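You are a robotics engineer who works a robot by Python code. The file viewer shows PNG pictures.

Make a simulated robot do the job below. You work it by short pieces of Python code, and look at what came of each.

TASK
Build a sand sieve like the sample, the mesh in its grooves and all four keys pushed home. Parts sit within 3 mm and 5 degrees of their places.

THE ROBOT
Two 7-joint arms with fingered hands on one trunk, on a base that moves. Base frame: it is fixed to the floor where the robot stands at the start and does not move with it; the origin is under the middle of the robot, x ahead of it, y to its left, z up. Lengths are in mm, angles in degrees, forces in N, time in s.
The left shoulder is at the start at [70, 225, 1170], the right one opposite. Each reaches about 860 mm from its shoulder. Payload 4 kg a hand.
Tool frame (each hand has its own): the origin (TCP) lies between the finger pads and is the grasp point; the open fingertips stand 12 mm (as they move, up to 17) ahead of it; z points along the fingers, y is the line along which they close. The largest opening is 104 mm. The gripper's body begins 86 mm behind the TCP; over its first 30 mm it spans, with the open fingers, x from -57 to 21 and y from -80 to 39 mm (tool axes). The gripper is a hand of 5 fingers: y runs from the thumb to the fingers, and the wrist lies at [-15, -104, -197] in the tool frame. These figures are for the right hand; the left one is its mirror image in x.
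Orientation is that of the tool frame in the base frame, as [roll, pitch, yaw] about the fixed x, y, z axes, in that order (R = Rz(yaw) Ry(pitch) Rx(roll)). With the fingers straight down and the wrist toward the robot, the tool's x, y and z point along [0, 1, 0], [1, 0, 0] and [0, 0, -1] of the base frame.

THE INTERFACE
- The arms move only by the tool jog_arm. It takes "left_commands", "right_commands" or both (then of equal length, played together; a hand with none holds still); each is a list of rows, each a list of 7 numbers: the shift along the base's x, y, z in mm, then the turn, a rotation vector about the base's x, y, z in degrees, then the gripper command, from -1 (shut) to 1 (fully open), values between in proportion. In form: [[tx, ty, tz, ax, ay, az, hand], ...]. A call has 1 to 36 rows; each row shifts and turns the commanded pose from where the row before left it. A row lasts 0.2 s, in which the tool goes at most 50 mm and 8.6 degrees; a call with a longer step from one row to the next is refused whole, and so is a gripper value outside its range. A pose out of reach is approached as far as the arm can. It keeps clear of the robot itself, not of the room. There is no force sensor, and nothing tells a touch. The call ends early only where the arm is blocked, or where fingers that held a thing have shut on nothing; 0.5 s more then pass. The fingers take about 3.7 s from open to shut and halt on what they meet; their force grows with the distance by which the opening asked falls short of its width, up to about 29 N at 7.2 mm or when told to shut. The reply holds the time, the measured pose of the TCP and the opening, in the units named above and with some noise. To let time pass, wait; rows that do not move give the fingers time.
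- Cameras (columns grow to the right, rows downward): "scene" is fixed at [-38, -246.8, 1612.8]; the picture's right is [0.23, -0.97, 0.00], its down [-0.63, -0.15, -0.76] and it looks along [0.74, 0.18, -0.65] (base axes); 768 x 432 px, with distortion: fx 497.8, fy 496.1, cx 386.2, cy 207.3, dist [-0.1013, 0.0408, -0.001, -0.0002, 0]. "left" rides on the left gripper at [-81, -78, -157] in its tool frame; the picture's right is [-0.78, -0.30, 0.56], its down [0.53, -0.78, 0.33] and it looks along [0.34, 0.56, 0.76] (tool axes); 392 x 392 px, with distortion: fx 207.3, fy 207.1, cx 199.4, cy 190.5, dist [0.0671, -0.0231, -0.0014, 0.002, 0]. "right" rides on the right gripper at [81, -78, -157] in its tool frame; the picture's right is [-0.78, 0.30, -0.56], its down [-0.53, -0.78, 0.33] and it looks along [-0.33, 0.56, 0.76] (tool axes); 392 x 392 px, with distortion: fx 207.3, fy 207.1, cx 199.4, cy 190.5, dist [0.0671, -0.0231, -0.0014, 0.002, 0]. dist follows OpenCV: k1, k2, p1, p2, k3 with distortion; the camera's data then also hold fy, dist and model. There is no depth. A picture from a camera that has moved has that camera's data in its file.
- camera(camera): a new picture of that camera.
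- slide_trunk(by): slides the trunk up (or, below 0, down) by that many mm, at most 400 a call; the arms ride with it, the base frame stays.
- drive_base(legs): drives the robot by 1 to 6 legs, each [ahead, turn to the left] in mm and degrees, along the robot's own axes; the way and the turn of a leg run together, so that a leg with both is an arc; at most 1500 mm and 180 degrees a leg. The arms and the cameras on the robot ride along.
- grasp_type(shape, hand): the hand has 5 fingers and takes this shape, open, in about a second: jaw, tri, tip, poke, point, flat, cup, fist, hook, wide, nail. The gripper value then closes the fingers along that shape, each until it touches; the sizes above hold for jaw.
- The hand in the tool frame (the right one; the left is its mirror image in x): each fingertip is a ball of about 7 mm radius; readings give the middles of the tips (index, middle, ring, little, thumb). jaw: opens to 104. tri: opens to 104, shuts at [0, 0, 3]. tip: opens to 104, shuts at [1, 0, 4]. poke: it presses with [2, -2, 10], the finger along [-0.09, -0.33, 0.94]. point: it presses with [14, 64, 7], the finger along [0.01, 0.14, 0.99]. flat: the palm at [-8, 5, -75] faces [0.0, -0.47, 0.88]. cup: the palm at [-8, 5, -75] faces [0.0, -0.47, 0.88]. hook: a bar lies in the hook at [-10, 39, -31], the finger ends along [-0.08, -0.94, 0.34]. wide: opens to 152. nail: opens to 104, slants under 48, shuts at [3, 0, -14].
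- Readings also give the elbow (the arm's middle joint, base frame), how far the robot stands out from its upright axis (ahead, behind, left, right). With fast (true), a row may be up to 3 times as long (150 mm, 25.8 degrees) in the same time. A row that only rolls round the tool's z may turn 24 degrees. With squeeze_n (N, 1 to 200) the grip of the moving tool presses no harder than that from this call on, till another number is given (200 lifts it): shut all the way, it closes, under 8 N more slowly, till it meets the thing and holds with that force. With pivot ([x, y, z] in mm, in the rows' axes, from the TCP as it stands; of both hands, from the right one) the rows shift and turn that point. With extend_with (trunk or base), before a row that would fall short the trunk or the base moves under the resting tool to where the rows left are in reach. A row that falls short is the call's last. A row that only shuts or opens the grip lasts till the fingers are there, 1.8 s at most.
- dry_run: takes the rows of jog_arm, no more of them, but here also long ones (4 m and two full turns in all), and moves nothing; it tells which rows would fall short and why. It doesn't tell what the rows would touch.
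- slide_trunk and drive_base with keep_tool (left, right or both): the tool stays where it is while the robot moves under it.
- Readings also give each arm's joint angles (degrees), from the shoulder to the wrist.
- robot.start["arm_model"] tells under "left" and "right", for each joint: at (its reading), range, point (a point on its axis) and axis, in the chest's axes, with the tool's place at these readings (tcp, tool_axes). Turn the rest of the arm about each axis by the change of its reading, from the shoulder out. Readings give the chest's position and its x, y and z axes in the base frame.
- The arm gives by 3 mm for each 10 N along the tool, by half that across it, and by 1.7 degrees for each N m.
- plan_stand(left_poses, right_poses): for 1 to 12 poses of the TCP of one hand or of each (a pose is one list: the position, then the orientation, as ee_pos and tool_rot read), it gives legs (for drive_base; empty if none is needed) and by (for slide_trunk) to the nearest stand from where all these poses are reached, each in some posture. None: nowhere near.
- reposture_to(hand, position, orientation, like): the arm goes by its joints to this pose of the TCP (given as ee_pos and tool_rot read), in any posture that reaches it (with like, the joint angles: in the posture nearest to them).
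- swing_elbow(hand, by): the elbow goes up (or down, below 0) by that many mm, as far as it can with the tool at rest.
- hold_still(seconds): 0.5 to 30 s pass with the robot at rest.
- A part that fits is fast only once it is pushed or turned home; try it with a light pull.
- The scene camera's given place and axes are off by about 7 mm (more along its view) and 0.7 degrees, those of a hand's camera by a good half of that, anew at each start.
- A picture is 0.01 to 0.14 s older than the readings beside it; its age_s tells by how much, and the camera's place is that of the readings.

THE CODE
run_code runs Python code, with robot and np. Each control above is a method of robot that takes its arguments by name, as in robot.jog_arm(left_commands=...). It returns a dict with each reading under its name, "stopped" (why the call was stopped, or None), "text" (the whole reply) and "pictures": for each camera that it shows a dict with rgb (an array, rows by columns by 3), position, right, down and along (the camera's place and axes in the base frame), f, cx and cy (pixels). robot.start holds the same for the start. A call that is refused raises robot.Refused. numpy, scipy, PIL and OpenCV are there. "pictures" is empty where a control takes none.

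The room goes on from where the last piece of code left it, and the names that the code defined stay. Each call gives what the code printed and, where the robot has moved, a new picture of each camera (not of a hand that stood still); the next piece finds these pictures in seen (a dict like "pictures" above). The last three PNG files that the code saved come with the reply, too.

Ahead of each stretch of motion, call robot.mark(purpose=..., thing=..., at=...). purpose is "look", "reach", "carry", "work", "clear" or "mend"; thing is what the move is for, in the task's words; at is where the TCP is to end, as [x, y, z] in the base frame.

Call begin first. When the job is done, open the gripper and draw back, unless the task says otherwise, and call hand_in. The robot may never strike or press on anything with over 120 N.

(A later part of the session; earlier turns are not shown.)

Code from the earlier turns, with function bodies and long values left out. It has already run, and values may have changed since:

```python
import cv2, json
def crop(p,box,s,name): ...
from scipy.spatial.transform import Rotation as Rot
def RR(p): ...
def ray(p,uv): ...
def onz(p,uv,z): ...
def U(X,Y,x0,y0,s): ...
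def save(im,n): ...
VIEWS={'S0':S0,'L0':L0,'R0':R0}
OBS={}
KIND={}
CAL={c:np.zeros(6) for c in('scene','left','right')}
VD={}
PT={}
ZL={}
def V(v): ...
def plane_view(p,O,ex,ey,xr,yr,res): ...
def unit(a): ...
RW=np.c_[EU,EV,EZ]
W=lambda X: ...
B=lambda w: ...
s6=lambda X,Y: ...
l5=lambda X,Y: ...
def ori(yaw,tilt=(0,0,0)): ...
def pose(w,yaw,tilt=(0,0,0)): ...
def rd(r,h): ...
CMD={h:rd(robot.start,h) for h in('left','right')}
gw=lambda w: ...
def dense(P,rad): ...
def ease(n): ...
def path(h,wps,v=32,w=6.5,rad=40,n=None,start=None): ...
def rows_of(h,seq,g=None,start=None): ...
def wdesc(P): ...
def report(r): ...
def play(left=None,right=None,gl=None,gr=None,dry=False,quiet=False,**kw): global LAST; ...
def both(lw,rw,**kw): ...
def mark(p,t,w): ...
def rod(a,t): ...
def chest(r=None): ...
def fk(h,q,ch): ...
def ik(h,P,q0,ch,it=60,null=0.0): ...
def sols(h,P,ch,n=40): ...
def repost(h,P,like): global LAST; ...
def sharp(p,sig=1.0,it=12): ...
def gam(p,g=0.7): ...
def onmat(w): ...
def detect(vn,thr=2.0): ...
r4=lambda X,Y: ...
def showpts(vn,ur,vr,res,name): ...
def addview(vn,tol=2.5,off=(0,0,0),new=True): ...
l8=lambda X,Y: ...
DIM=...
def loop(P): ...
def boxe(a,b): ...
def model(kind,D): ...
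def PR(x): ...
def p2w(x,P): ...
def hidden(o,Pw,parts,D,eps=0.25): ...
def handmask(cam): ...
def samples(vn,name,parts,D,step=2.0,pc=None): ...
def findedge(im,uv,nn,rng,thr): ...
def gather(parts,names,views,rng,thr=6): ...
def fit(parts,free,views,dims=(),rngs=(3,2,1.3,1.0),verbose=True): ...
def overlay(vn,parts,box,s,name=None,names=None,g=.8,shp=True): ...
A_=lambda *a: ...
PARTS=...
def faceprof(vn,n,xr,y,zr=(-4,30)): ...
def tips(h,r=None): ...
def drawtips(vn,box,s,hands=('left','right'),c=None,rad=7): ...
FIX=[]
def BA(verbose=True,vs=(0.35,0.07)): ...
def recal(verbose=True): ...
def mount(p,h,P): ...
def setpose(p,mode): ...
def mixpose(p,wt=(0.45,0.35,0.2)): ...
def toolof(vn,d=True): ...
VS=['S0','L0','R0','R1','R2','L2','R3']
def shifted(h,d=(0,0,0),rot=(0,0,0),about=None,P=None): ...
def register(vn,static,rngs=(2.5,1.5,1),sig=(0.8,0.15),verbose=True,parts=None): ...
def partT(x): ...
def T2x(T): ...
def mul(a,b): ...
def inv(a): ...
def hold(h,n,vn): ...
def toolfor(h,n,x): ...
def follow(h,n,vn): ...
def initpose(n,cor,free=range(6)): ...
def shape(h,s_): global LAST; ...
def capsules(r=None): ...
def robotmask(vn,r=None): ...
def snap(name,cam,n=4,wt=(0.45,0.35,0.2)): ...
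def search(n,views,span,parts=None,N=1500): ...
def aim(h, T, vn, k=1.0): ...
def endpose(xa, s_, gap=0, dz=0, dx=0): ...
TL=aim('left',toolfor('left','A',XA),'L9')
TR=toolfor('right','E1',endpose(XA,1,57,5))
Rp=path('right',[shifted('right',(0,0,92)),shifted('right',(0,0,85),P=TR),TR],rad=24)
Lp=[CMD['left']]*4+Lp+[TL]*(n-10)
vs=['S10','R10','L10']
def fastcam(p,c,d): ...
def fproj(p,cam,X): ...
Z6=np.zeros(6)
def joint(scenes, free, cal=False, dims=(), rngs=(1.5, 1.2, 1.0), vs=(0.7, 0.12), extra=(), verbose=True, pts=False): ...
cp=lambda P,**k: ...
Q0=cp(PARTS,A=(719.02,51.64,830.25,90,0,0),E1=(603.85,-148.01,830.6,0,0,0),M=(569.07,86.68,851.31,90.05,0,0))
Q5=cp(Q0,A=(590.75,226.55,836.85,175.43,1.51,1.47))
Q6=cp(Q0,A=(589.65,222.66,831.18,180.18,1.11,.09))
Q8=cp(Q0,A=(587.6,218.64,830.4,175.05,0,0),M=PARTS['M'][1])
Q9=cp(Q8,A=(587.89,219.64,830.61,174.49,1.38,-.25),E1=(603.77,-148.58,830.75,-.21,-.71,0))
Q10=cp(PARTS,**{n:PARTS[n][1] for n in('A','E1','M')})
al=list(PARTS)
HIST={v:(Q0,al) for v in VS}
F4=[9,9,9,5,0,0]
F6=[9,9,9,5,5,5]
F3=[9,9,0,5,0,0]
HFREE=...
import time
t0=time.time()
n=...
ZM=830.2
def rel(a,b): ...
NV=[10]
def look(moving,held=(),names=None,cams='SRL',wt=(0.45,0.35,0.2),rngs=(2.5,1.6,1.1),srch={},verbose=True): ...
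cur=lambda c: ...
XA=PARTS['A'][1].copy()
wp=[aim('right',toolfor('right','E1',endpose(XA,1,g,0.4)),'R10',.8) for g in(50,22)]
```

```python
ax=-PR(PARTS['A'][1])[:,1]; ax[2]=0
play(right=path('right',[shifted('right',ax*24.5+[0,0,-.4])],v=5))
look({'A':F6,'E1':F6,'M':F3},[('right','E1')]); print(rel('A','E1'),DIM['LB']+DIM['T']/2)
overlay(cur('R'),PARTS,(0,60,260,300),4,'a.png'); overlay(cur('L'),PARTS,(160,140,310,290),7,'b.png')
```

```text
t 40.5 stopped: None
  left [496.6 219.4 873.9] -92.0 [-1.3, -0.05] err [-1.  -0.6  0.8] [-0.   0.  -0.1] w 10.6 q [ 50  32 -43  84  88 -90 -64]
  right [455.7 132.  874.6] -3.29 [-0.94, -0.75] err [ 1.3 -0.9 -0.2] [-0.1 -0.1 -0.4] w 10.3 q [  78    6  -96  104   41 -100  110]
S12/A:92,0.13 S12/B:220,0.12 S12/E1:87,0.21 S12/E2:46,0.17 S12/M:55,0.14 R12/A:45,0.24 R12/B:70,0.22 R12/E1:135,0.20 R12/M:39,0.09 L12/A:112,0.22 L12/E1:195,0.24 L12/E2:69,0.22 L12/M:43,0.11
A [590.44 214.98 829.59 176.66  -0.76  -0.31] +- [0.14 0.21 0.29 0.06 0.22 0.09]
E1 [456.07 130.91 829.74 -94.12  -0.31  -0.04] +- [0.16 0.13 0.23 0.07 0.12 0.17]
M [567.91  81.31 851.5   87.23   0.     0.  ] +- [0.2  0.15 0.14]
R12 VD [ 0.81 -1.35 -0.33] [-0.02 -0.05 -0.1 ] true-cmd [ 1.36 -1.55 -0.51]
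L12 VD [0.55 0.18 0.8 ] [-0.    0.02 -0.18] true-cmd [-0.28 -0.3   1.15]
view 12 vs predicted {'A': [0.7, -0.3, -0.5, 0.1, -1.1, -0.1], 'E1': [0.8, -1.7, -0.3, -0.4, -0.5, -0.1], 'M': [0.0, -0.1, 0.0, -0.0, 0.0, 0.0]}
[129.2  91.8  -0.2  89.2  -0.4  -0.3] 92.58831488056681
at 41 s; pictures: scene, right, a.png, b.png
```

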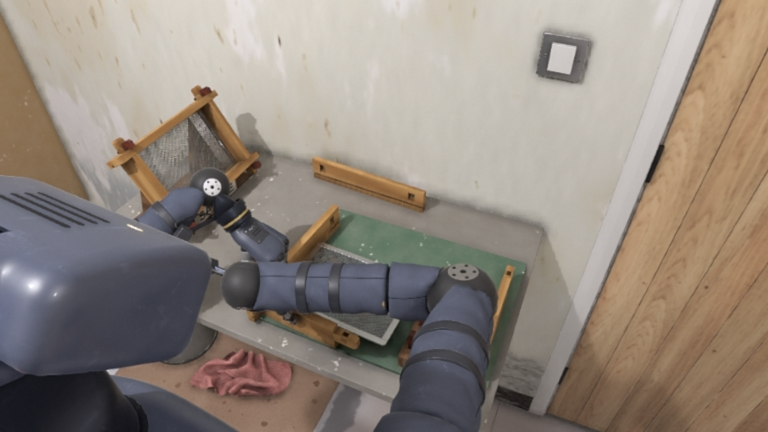

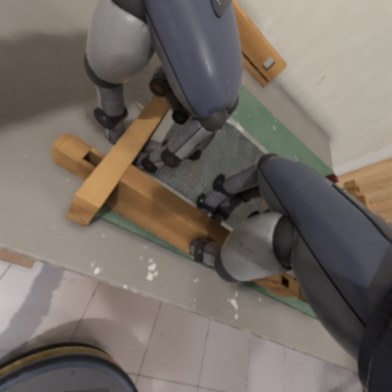

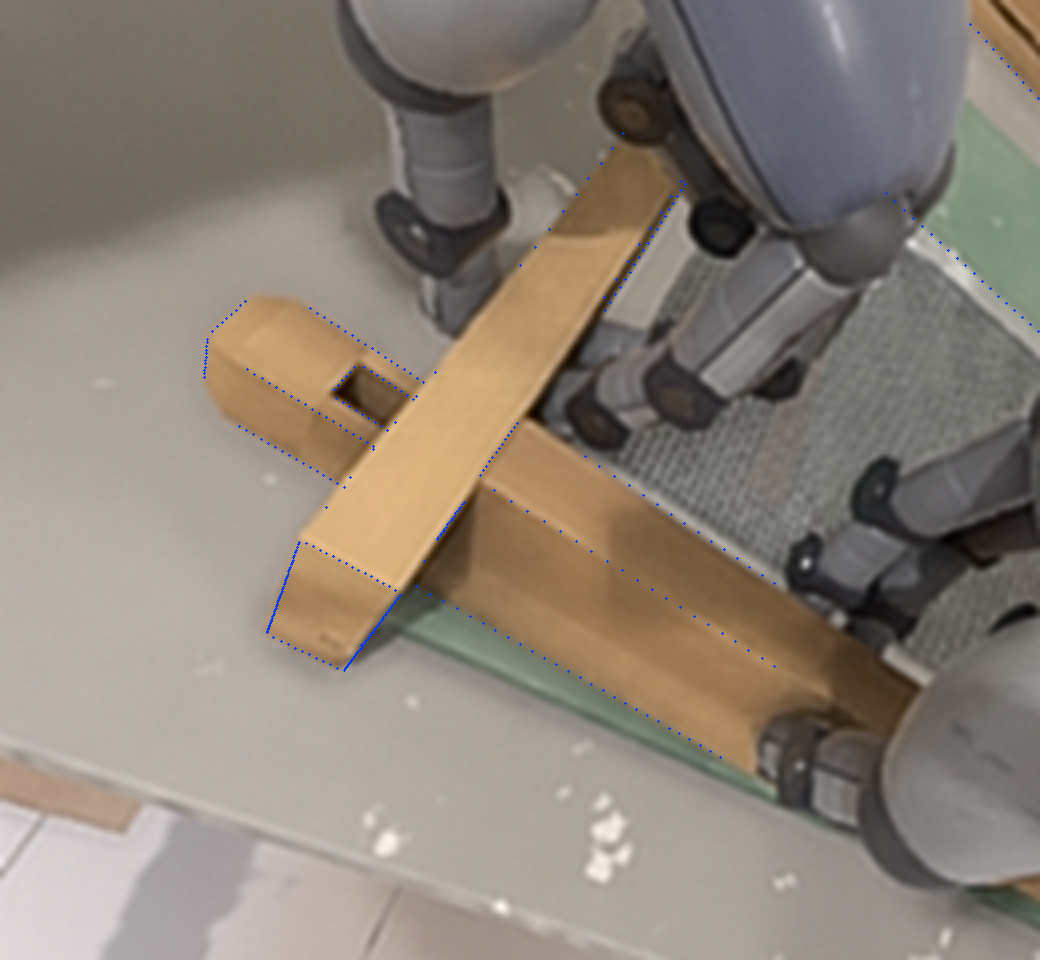

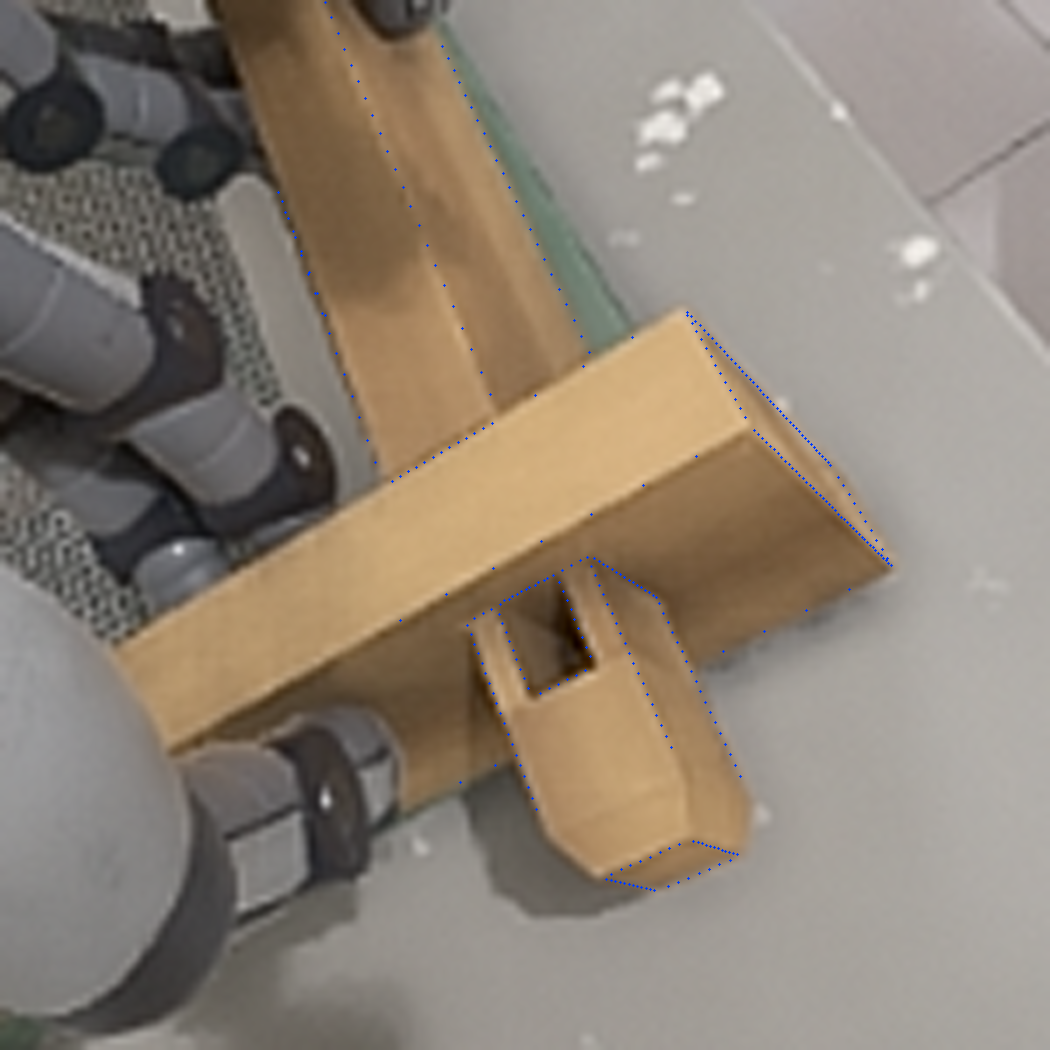

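```python
mark('clear','first end',W(CMD['right'][0])+[0,0,55])
play(right=[shifted('right',-ax*1.0)]*2,gr=gw(31),quiet=True)
e=PARTS['E2'][1]
mark('reach','second end',(e[0],e[1],ZM+43))
Rp=path('right',[shifted('right',(0,-15,60)),pose((500,10,950),-22),pose((e[0],e[1],945),-90),pose((e[0],e[1],912),-90)],rad=25)
r=play(right=Rp,dry=True)
if 'every row is in reach' in r['text']:
    play(right=Rp)
    look({'A':F3,'E1':F3,'M':F3,'E2':[.3,.3,0,.2,0,0]}); print(rel('A','E1'))
    overlay(cur('R'),PARTS,(0,0,392,392),3,'a.png')
```

```text
20 every row is in reach
right fingertips at the last pose, as now bent (base frame): [[567.0, -328.0, 907.0], [549.0, -325.0, 907.0], [538.0, -297.0, 974.0], [526.0, -294.0, 980.0], [564.0, -285.0, 908.0]]
t 45.9 stopped: None
  left [496.9 219.1 873.9] -92.1 [-1.3, -0.05] err [-0.7 -1.   0.8] [-0.   0.  -0.2] w 10.5 q [ 50  32 -43  84  88 -90 -64]
  right [ 606.3 -205.7  912. ] -90.0 [-0.3, 0.0] err [2.2 0.5 0. ] [-0.3 -0.  -0. ] w 30.1 q [  98   35 -113   85   78 -104  147]
S13/A:145,0.25 S13/B:189,0.11 S13/E1:211,0.21 S13/E2:51,0.12 S13/M:137,0.10 R13/E2:189,0.17 L13/A:126,0.21 L13/E1:286,0.18 L13/E2:143,0.19 L13/M:86,0.17
A [590.75 214.41 829.59 176.51  -0.76  -0.31] +- [0.1  0.12 0.05]
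E1 [454.79 130.2  829.74 -95.16  -0.31  -0.04] +- [0.08 0.09 0.04]
M [567.95  81.2  851.5   86.98   0.     0.  ] +- [0.21 0.26 0.16]
E2 [ 603.8  -206.22  830.19   -0.04    0.      0.  ] +- [0.18 0.15 0.1 ]
R13 VD [ 0.41  0.21 -0.03] [ 0.01 -0.01 -0.01] true-cmd [ 1.44  0.7  -0.24]
L13 VD [ 0.15 -0.11  0.64] [ 0.01 -0.07 -0.12] true-cmd [-0.21 -0.68  1.11]
view 13 vs predicted {'A': [0.3, -0.6, 0.0, -0.1, 0.0, 0.0], 'E1': [-1.3, -0.7, 0.0, -1.0, 0.0, 0.0], 'M': [0.0, -0.1, 0.0, -0.3, 0.0, 0.0], 'E2': [-0.2, -0.0, 0.0, -0.0, 0.0, 0.0]}
[130.6  92.3  -0.2  88.3  -0.4  -0.3]
at 46 s; pictures: scene, right, a.png
```

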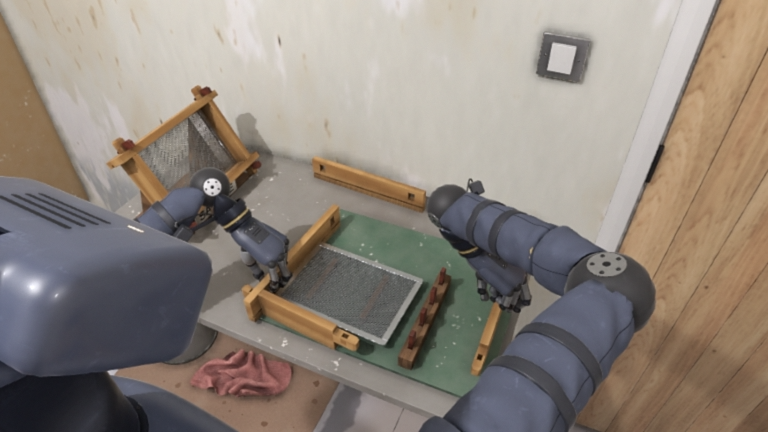

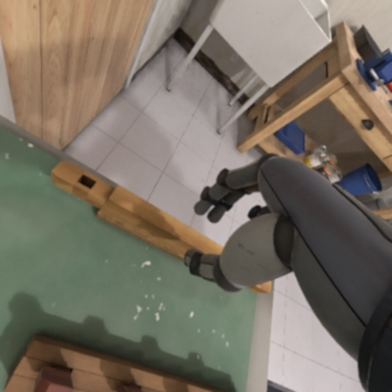

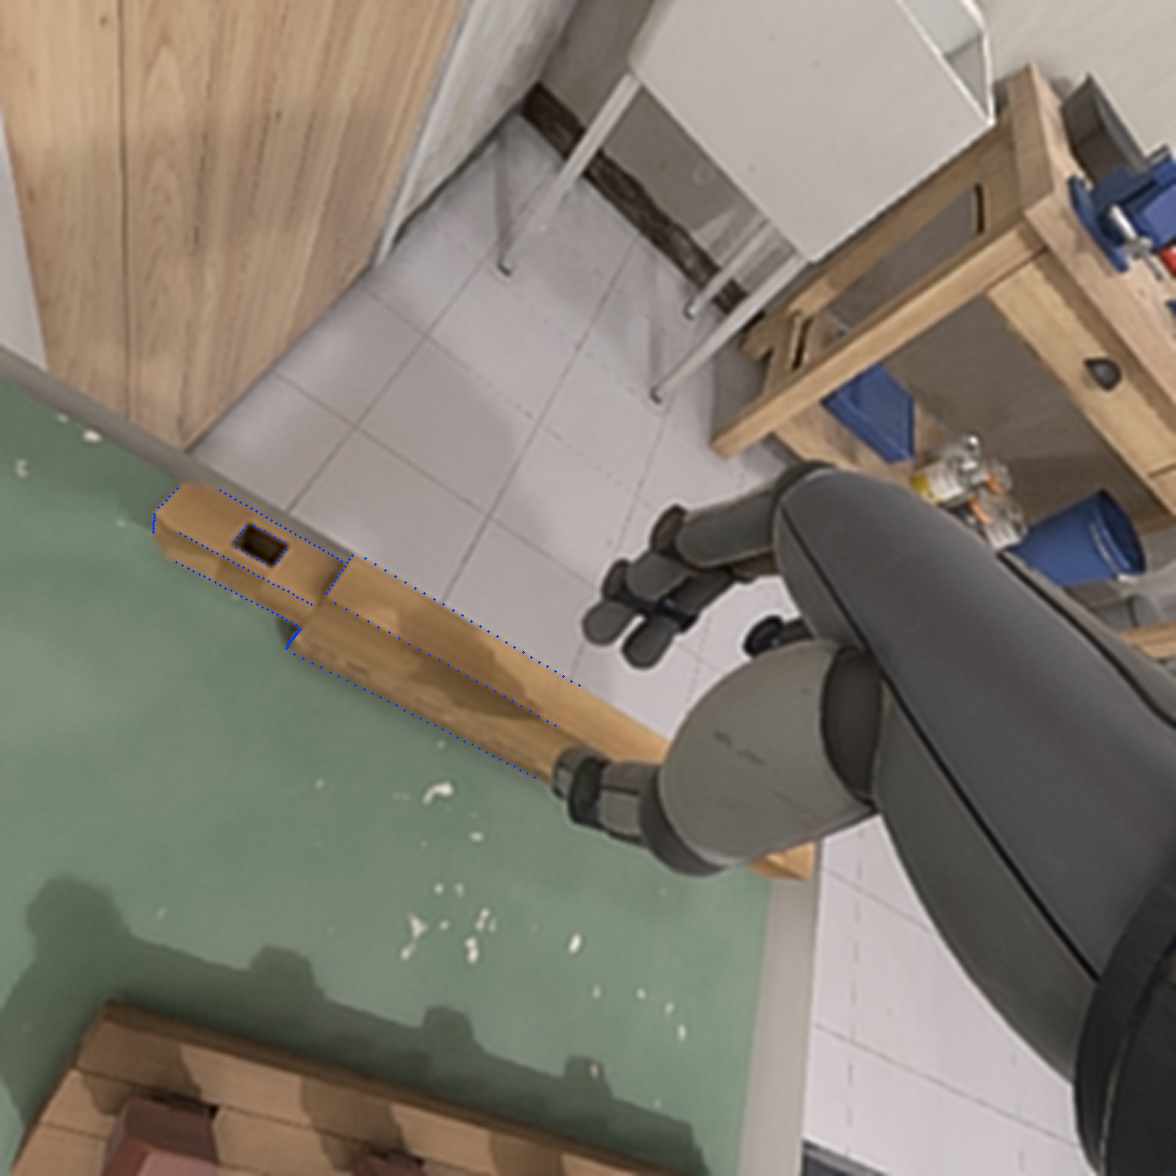

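```python
x=PARTS['E2'][1]; R=PR(x)
save(np.vstack([plane_view(V(v),B(p2w(x,[0,8,0])),B(-R[:,0]),B(R[:,2]),(-140,140),(-10,70),0.25) for v in('L13','R13','R1')])*1.3,'a.png')
```

```text
at 46 s; pictures: a.png
```

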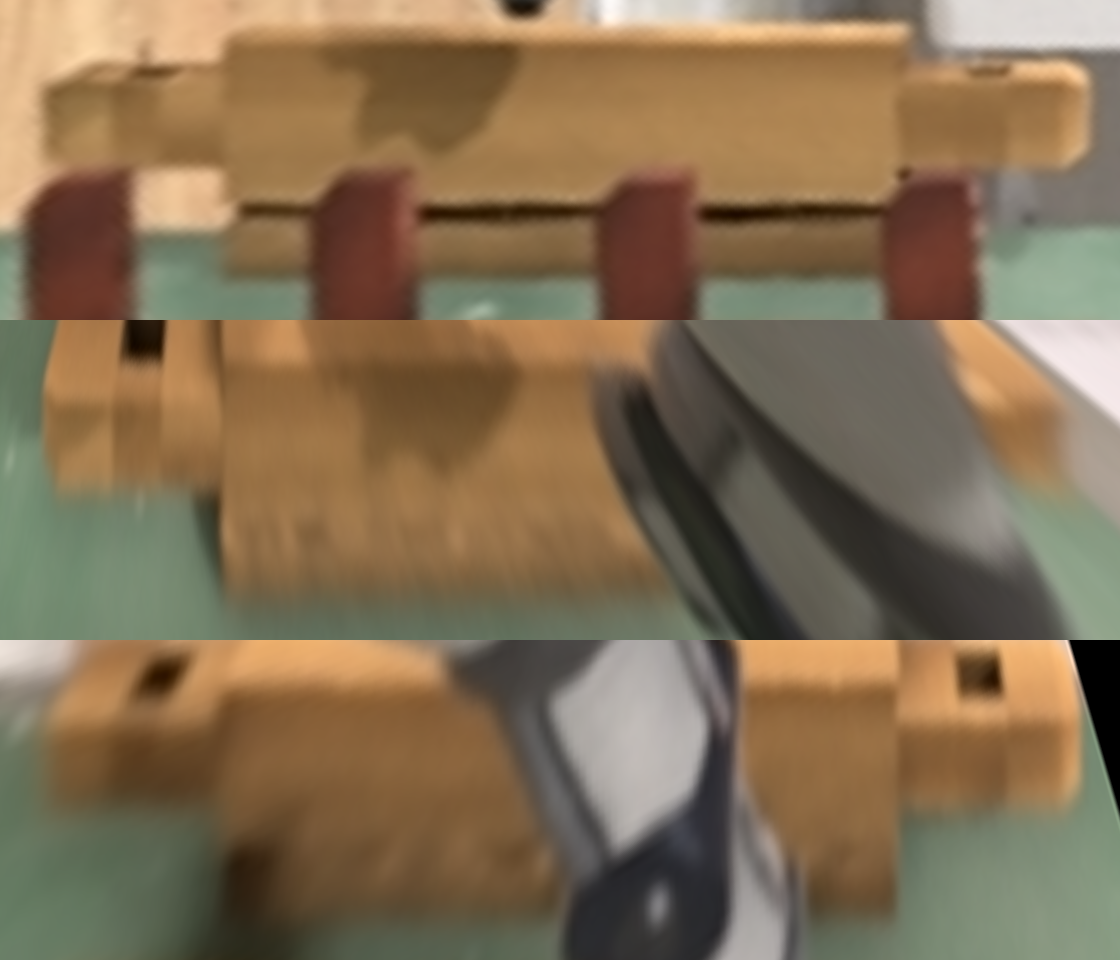

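```python
e=PARTS['E2'][1]; TR=aim('right',pose((e[0],e[1],ZM+43),-90),cur('R'),.8)
play(right=path('right',[TR],v=14),gr=gw(27),quiet=True); play(right=[TR],gr=-1,squeeze_n=15)
look({'E2':[1,1,.3,1,1,.2]},cams='SRL',verbose=False); hold('right','E2',cur('R'))
XA=PARTS['A'][1].copy(); XA[[2,4,5]]=ZM,0,0
TR=toolfor('right','E2',endpose(XA,-1,57,5)); print(wdesc(TR))
mark('carry','second end',W(TR[0])+[3,57,-5])
play(right=path('right',[shifted('right',(0,0,95)),shifted('right',(0,0,85),P=TR),TR],rad=24))
look({'A':F6,'E2':F6},[('right','E2')],srch={'E2':(1.5,1.5,1,1.5,1.5,1.5)}); print(rel('A','E2'))
overlay(cur('R'),PARTS,(0,0,392,392),3,'a.png')
```

```text
t 48.7 stopped: None
  left [496.9 219.  873.9] -92.0 [-1.31, -0.15] err [-0.7 -1.1  0.8] [-0.  -0.1 -0.1] w 10.7 q [ 50  32 -43  84  88 -90 -64]
  right [ 603.  -206.6  873.4] -89.9 [0.2, 0.3] err [0.3 0.2 0. ] [0.1 0.3 0.1] w 11.0 q [  94   35 -114   84   76 -101  148]
view 14 vs predicted {'E2': [-0.2, 1.3, 0.2, -0.3, 0.6, 0.0]}
(array([710.5,  56.2, 877.8]), np.float64(-3.17), [-0.14, -0.39])
t 53.3 stopped: None
  left [497.  219.1 873.9] -92.1 [-1.3, -0.05] err [-0.6 -1.   0.8] [-0.   0.  -0.2] w 10.7 q [ 50  32 -43  84  88 -90 -64]
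  right [711.1  58.  877.1] -3.3 [-0.32, -0.38] err [ 0.6  1.8 -0.7] [-0.2  0.  -0.1] w 10.6 q [  91   10 -111   62   62  -60   79]
S15/A:137,0.11 S15/B:72,0.14 S15/E1:215,0.20 S15/E2:86,0.22 S15/M:134,0.10 R15/A:84,0.14 R15/B:145,0.11 R15/E2:204,0.15 R15/M:58,0.19 L15/A:123,0.17 L15/E1:287,0.20 L15/E2:20,0.34 L15/M:86,0.13
A [590.49 215.18 829.97 176.26   0.36  -0.17] +- [0.1  0.16 0.21 0.04 0.17 0.08]
E2 [709.55  59.34 834.32  87.27   0.67  -0.77] +- [0.32 0.15 0.24 0.11 0.11 0.27]
R15 VD [ 0.4   1.02 -0.13] [-0.12  0.15  0.  ] true-cmd [ 0.05  1.82 -0.52]
L15 VD [0.15 0.38 0.56] [-0.03 -0.1  -0.12] true-cmd [-0.09 -0.28  1.12]
view 15 vs predicted {'A': [-0.3, 0.8, 0.4, -0.3, 1.1, 0.1], 'E2': [0.4, 1.0, -0.5, 0.8, 0.8, -0.8]}
[-129.   147.7    5.   -89.    -0.4    0.6]
at 53 s; pictures: scene, right, a.png
```

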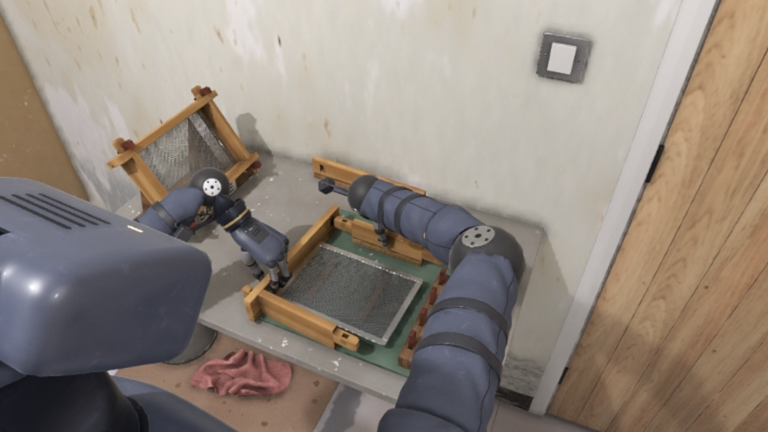

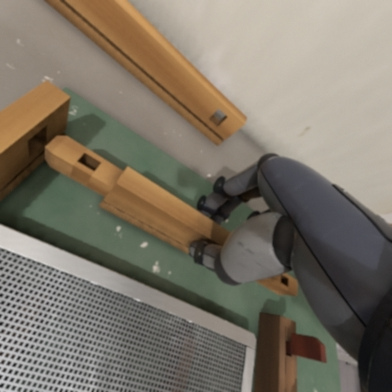

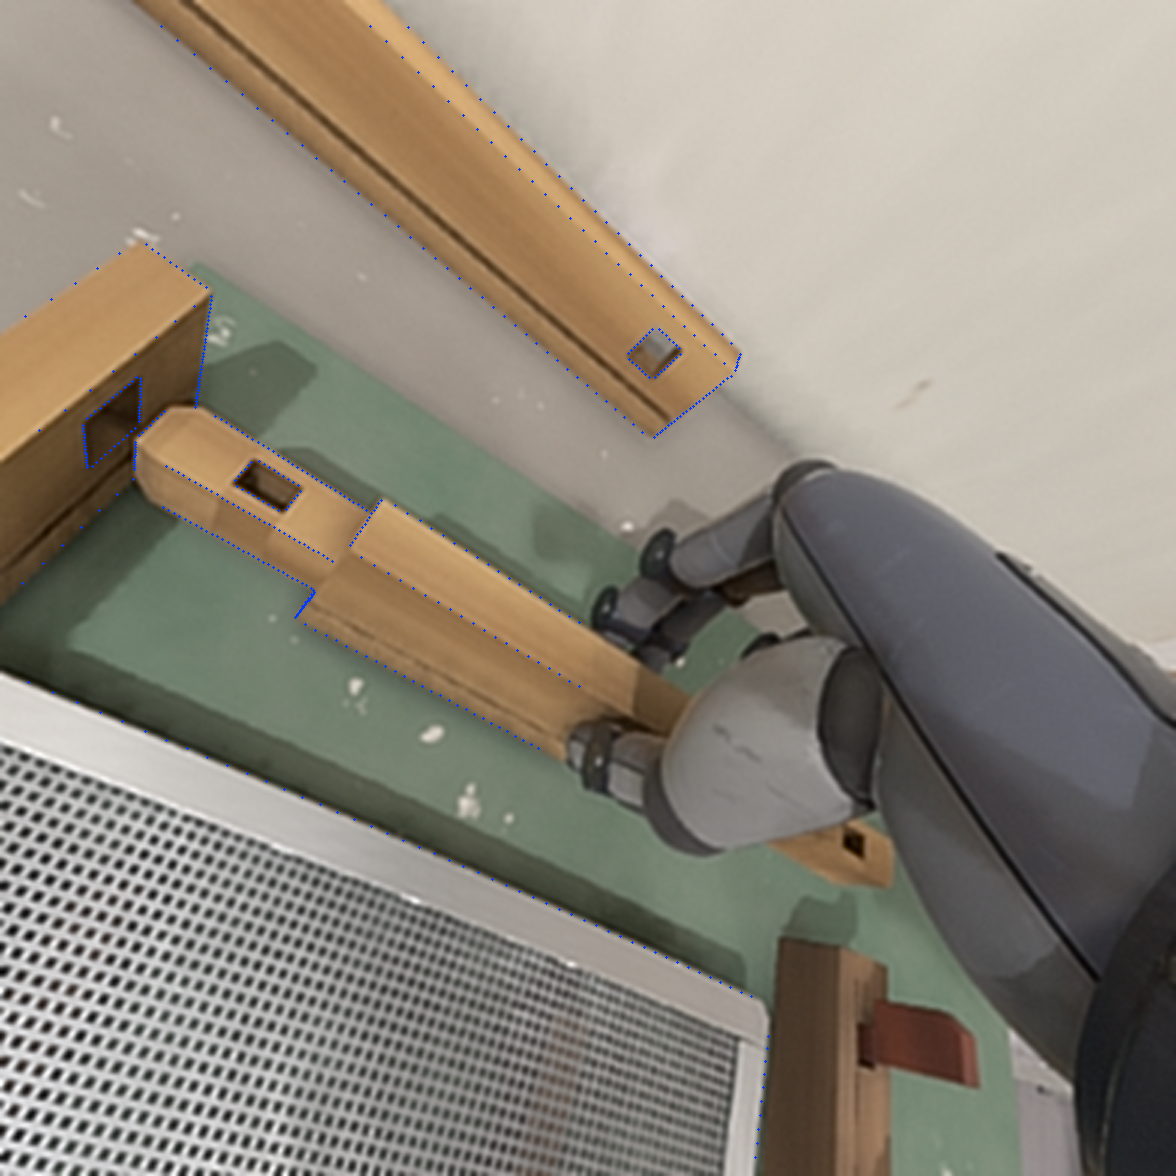

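```python
def keep(vs,free):
    Q={n:(k,x.copy()) for n,(k,x) in PARTS.items()}; Q['B']=Q0['B'] if 'B' not in free else Q['B']
    for v in vs: HIST[v]=(Q,list(Q))
    HFREE.extend((Q[n][1],s_) for n,s_ in free.items())
keep(['S15','R15','L15'],{'A':F6,'E1':F6,'E2':F6,'M':F4})
hold('right','E2',cur('R')); XA=PARTS['A'][1].copy(); XA[[2,4,5]]=ZM,0,0
wp=[aim('right',toolfor('right','E2',endpose(XA,-1,g,0.3)),cur('R'),.7) for g in(49,-0.3)]
mark('work','second end into the side',W(wp[-1][0]))
play(right=path('right',wp,v=6,rad=3))
look({'A':F6,'E2':F6,'E1':F3,'M':F3},[('right','E2')],srch={'A':(.5,2,0,1,0,0)}); print(rel('A','E2'),rel('A','E1'))
overlay(cur('R'),PARTS,(0,0,392,392),3,'a.png')
```

```text
t 56.2 stopped: None
  left [497.1 219.1 873.8] -92.1 [-1.3, -0.05] err [-0.5 -0.9  0.7] [-0.   0.  -0.2] w 10.2 q [ 50  32 -43  84  88 -90 -64]
  right [714.3 113.5 873.4] -4.0 [-0.78, 0.36] err [ 0.9  0.9 -0.4] [ 0.1 -0.1  0.2] w 10.1 q [  88   -1 -110   47   66  -60   75]
S16/A:105,0.12 S16/B:111,0.15 S16/E1:212,0.20 S16/E2:36,0.17 S16/M:63,0.17 R16/A:80,0.19 R16/B:156,0.12 R16/E2:156,0.19 R16/M:71,0.11 L16/A:124,0.17 L16/E1:290,0.19 L16/E2:4,0.34 L16/M:85,0.08
A [590.44 214.74 830.33 176.28  -0.28  -0.11] +- [0.11 0.19 0.2  0.04 0.21 0.08]
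E2 [710.11 113.38 832.79  85.08  -1.35  -0.27] +- [0.53 0.13 0.42 0.16 0.18 0.37]
E1 [454.78 130.05 829.74 -95.17  -0.31  -0.04] +- [0.08 0.09 0.04]
M [567.94  81.94 851.5   86.99   0.     0.  ] +- [0.13 0.18 0.09]
R16 VD [-0.29 -0.29 -0.  ] [0.1  0.08 0.  ] true-cmd [-0.33  0.63 -0.54]
L16 VD [0.3  0.03 0.71] [ 0.01 -0.06 -0.13] true-cmd [-0.01 -0.52  1.11]
view 16 vs predicted {'A': [-0.1, -0.4, 0.4, 0.0, -0.6, 0.1], 'E2': [-2.1, -0.9, 2.2, -1.3, -1.6, -0.1], 'E1': [-0.0, -0.2, 0.0, -0.0, 0.0, 0.0], 'M': [-0.0, 0.7, 0.0, 0.0, 0.0, 0.0]}
[-126.    93.4    1.7  -91.2    1.1    0.2] [129.9  93.3  -0.7  88.5   0.   -0.1]
at 56 s; pictures: scene, right, a.png
```

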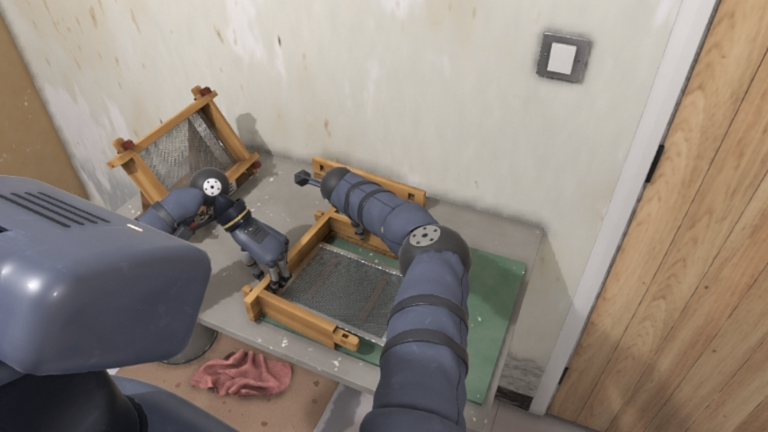

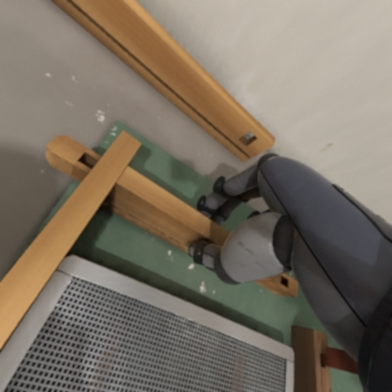

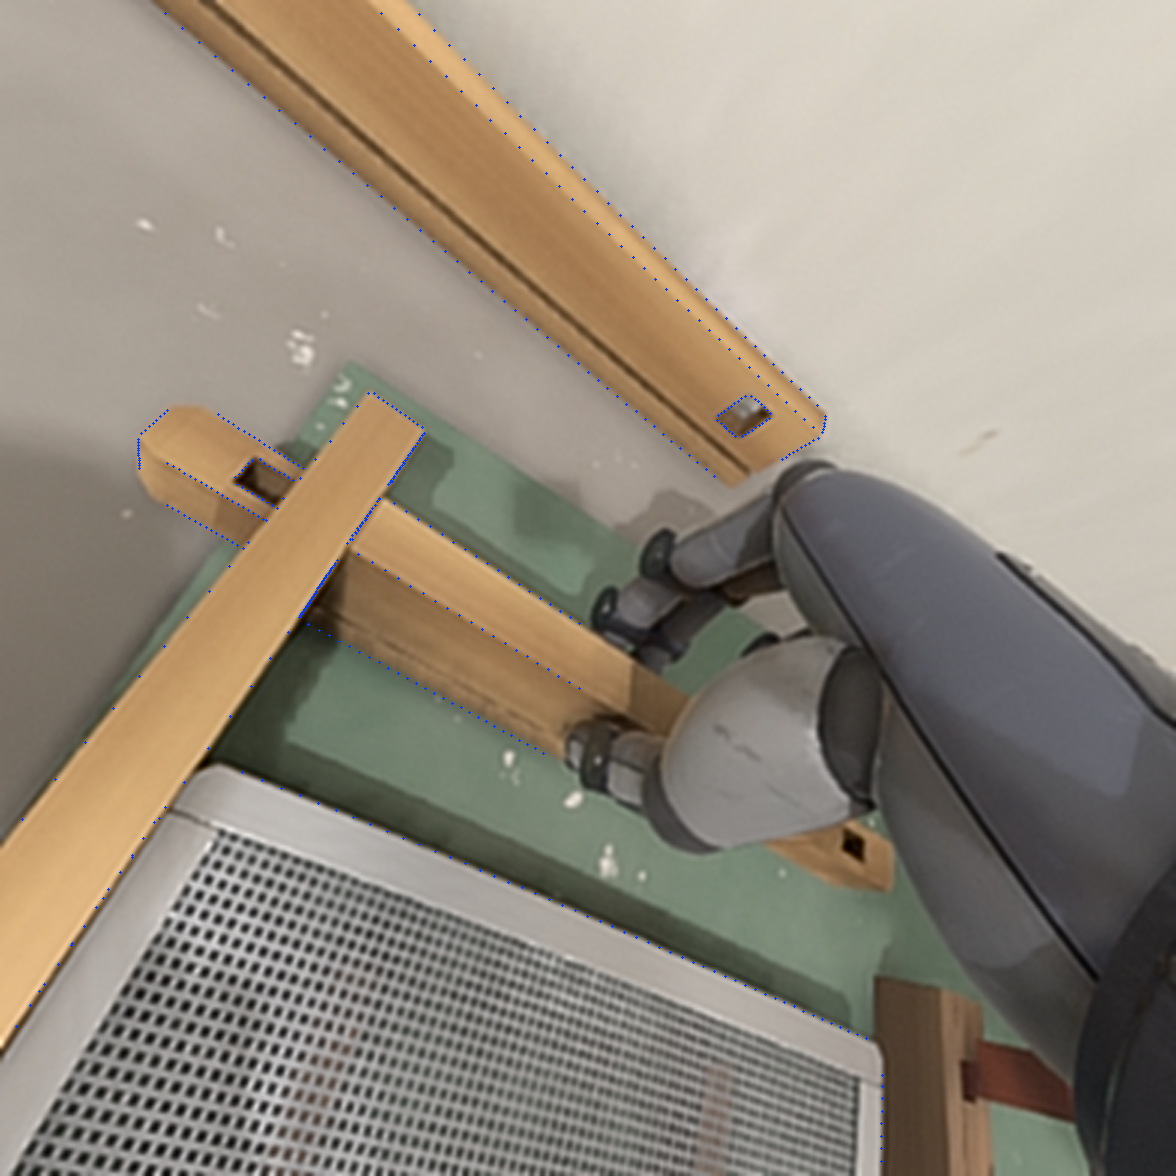

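```python
HM=np.array([(196,198),(214,176),(255,158),(268,150),(320,175),(392,225),(392,392),(362,392),(345,345),(291,272),(235,291),(216,276),(222,245),(234,226),(215,226)])
DIM.update(KA=19,KT=8,KZ=27,KC=6,KD=6,SL=30,SA=10.5,ST=7)
def keymodel(d):
    # origin: flat back, middle of thickness, underside of head; +x outward
    t=d.KT/2; pr=[(0,0),(d.KA,0),(d.KA,d.KZ-d.KD),(d.KA-d.KC,d.KZ),(0,d.KZ)]
    E=[]
    for y in(-t,t): E+=loop([(x,y,z) for x,z in pr])
    E+=[((x,-t,z),(x,t,z)) for x,z in pr[1:]]
    Bx=[((0,-t,0),(d.KA,t,d.KZ-d.KD)),((0,-t,0),(d.KA-d.KC,t,d.KZ)),((0,-t,0),(d.KA-d.KC/2,t,d.KZ-d.KD/2))]
    return np.array(E,float),np.array(Bx,float)
def onv(vn,uv,v):
    o,dd=ray(V(vn),uv); o=W(o);dd=W(dd); return o+dd*(v-o[1])/dd[1]
for q in [(622,135),(728,197),(747,250),(693,345),(567,262)]: print(onv('R8',U(*q,30,100,8),-89.5))
crop(gam(sharp(VIEWS['R9'],.9,20),.7),(85,70,245,200),8,'a.png'); crop(gam(sharp(VIEWS['L13'],.6,15),.7),(70,50,190,160),9,'b.png'); crop(gam(sharp(VIEWS['R15'],.9,20),.7),(265,315,345,380),12,'c.png')
```

```text
[482.2 -89.5 895.1]
[494.8 -89.5 897.1]
[499.  -89.5 890.9]
[498.3 -89.5 867.6]
[481.2 -89.5 867.4]
at 56 s; pictures: a.png, b.png, c.png
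```

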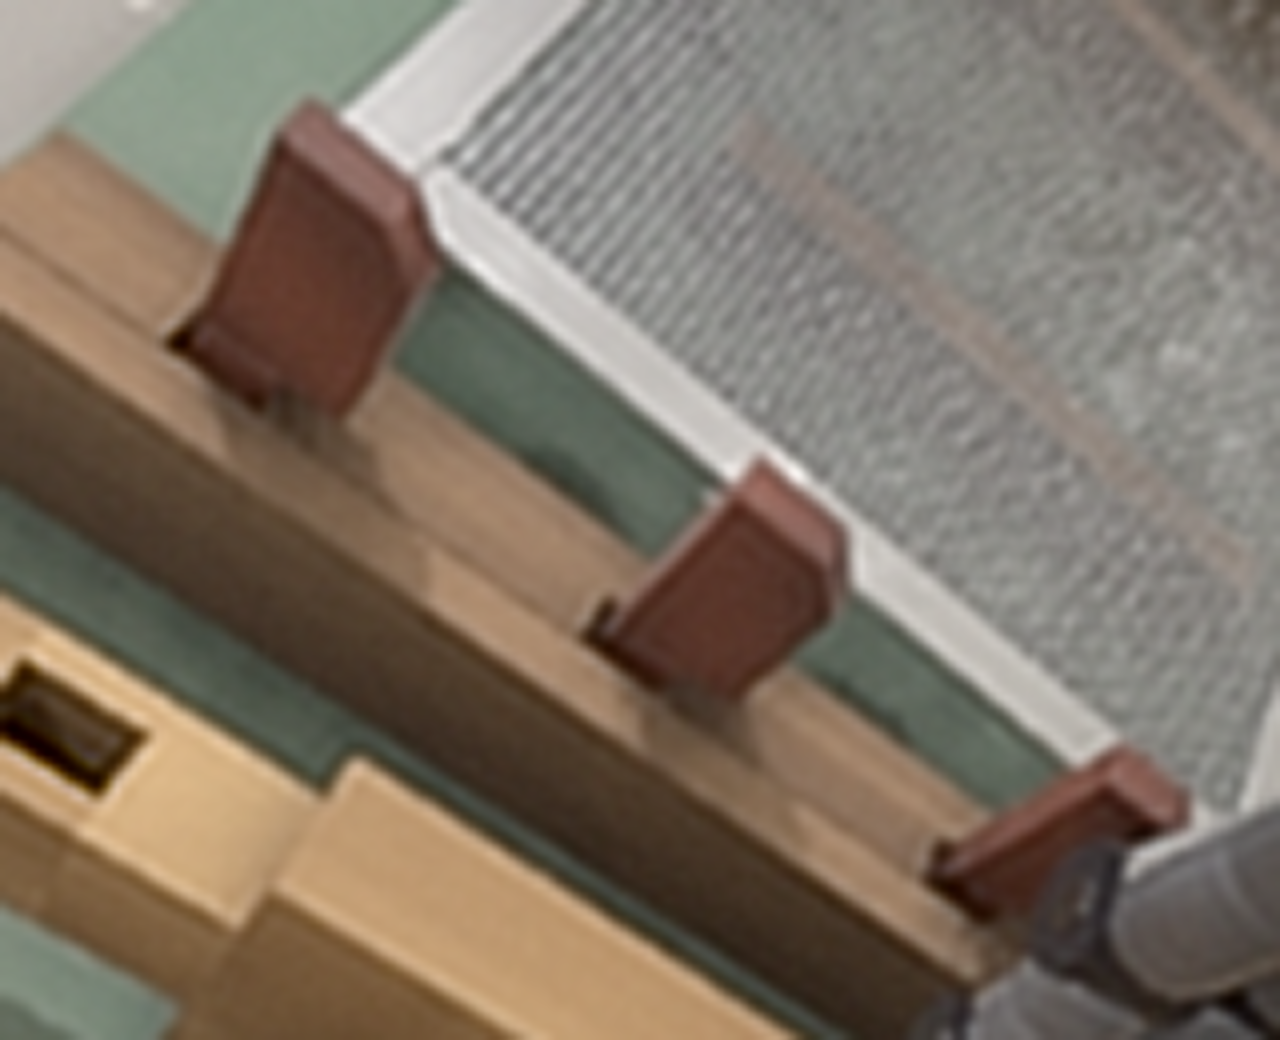

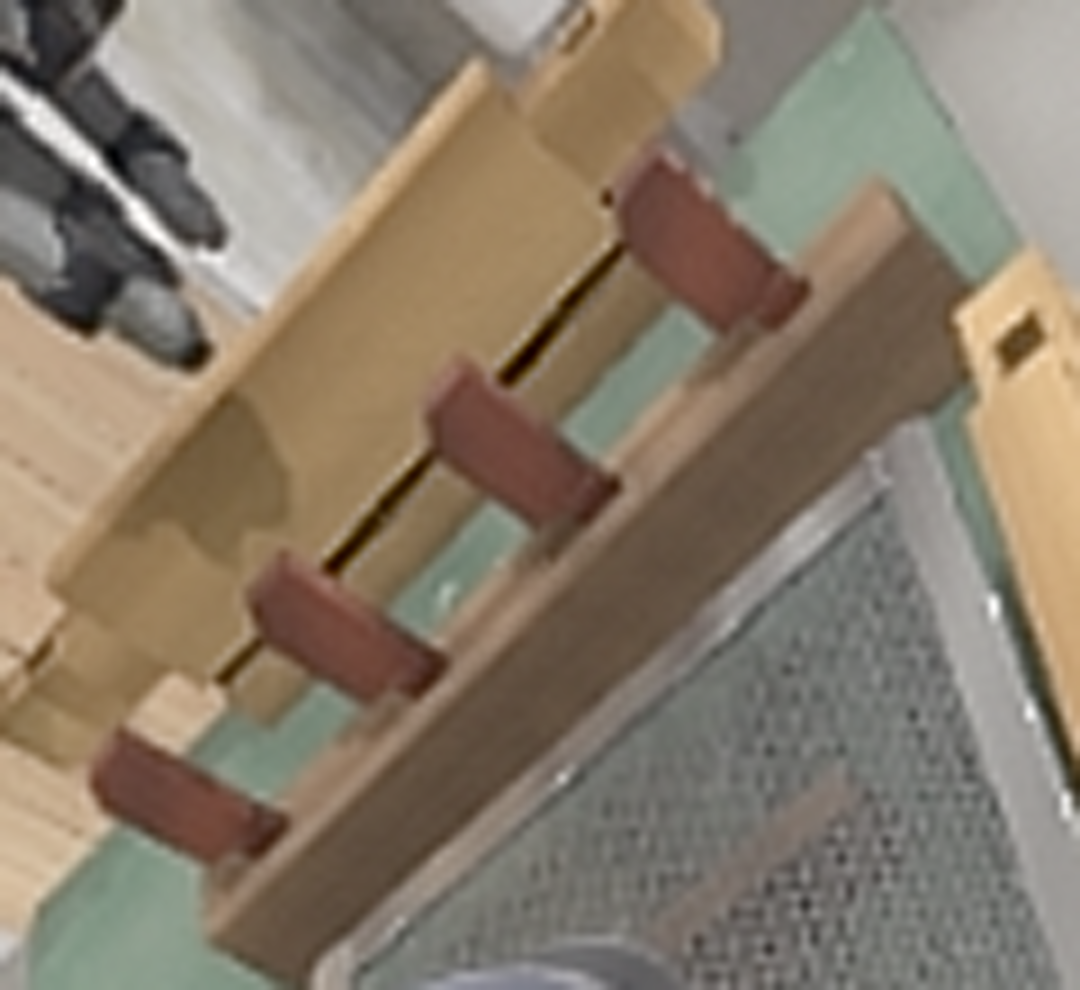

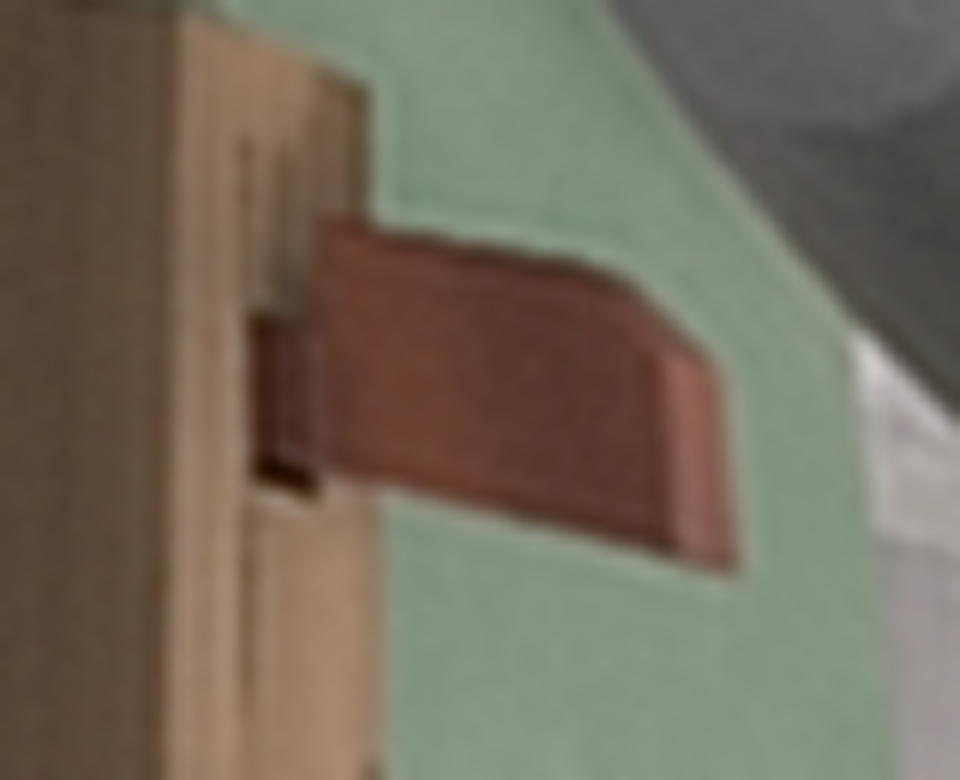

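```python
DIM.update(KA=17.5,KT=9,KZ=29,KC=4.5,KD=6)
KEYS={'K%d'%(i+1):('key',A_(481.5+52.3*i,-85.5,866.5,0,0,1.5)) for i in range(4)}
KP={**KEYS}
kv=['S0','R0','R1','R2','L2','R8','R9','L13','R15','S13','L5']
for n in KEYS: search(n,kv,(1.5,1,1,3,2,2),parts=KP)
joint({v:(KP,list(KP)) for v in kv},[(KP[n][1],F6) for n in KP],dims=['KA','KT','KZ','KC','KD'],vs=(1e-3,1e-4) and (.5,.1),rngs=(1.5,1.2,1))
PARTS.update(KEYS)
overlay('R9',KP,(85,70,245,200),7,'a.png'); overlay('R1',KP,(60,190,190,380),6,'b.png')
crop(gam(sharp(VIEWS['S16'],.6,15),.7),(95,75,270,245),7,'c.png')
```

```text
S0/K1:39,0.15 S0/K2:34,0.27 S0/K3:34,0.18 S0/K4:33,0.14 R0/K2:32,0.16 R0/K3:33,0.12 R0/K4:33,0.14 R1/K1:43,0.32 R1/K2:41,0.19 R1/K3:38,0.20 R1/K4:37,0.19 R2/K4:43,0.44 L2/K1:21,0.30 L2/K2:21,0.32 L2/K3:21,0.32 L2/K4:18,0.33 R8/K1:67,0.24 R8/K2:65,0.31 R8/K3:40,0.09 R9/K1:72,0.22 R9/K2:69,0.25 R9/K3:29,0.15 L13/K1:32,0.26 L13/K2:32,0.22 L13/K3:25,0.16 L13/K4:23,0.18 R15/K4:50,0.16 S13/K1:39,0.19 S13/K2:34,0.19 S13/K3:33,0.21 S13/K4:33,0.09 L5/K1:28,0.24 L5/K2:27,0.22 L5/K3:24,0.23 L5/K4:18,0.20
K1 [480.79 -85.27 865.08   1.6    0.04   1.72] +- [0.12 0.25 0.33 0.7  0.49 0.27]
K2 [535.82 -85.29 864.92  -0.3   -0.39   1.3 ] +- [0.17 0.23 0.34 0.69 0.46 0.41]
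K3 [590.76 -85.11 864.96   0.03   0.08   1.47] +- [0.22 0.21 0.35 0.69 0.48 0.61]
K4 [645.58 -85.02 865.08  -0.22   0.21   1.23] +- [0.18 0.19 0.36 0.66 0.44 0.4 ]
{'KA': 17.38, 'KT': 7.21, 'KZ': 30.59, 'KC': 4.54, 'KD': 5.48}
R0 VD [-0.15  0.08  0.25] [-0.01  0.04  0.04] true-cmd [-0.13  0.17  0.29]
R1 VD [-0.26  0.06  0.25] [0.05 0.02 0.03] true-cmd [ 0.17 -0.22 -0.3 ]
R2 VD [ 0.18 -0.16 -0.43] [-0.04  0.06  0.06] true-cmd [-0.33 -0.29 -0.54]
L2 VD [-0.21  0.08  0.01] [ 0.    0.02 -0.09] true-cmd [-0.86 -0.4   0.72]
R8 VD [ 0.42 -0.06 -0.04] [-0.01  0.05 -0.07] true-cmd [ 0.57 -0.08 -0.56]
R9 VD [-0.31  0.27 -0.01] [ 0.04  0.05 -0.02] true-cmd [ 0.24 -0.08 -0.02]
L13 VD [ 0.03 -0.26  0.56] [ 0.02 -0.1  -0.11] true-cmd [-0.23 -0.78  1.06]
R15 VD [-0.08  0.33 -0.28] [-0.03  0.05  0.06] true-cmd [-0.08  1.46 -0.68]
L5 VD [ 0.01 -0.29 -0.39] [-0.02  0.1   0.  ] true-cmd [-1.4  -0.26 -0.25]
at 56 s; pictures: a.png, b.png, c.png
```

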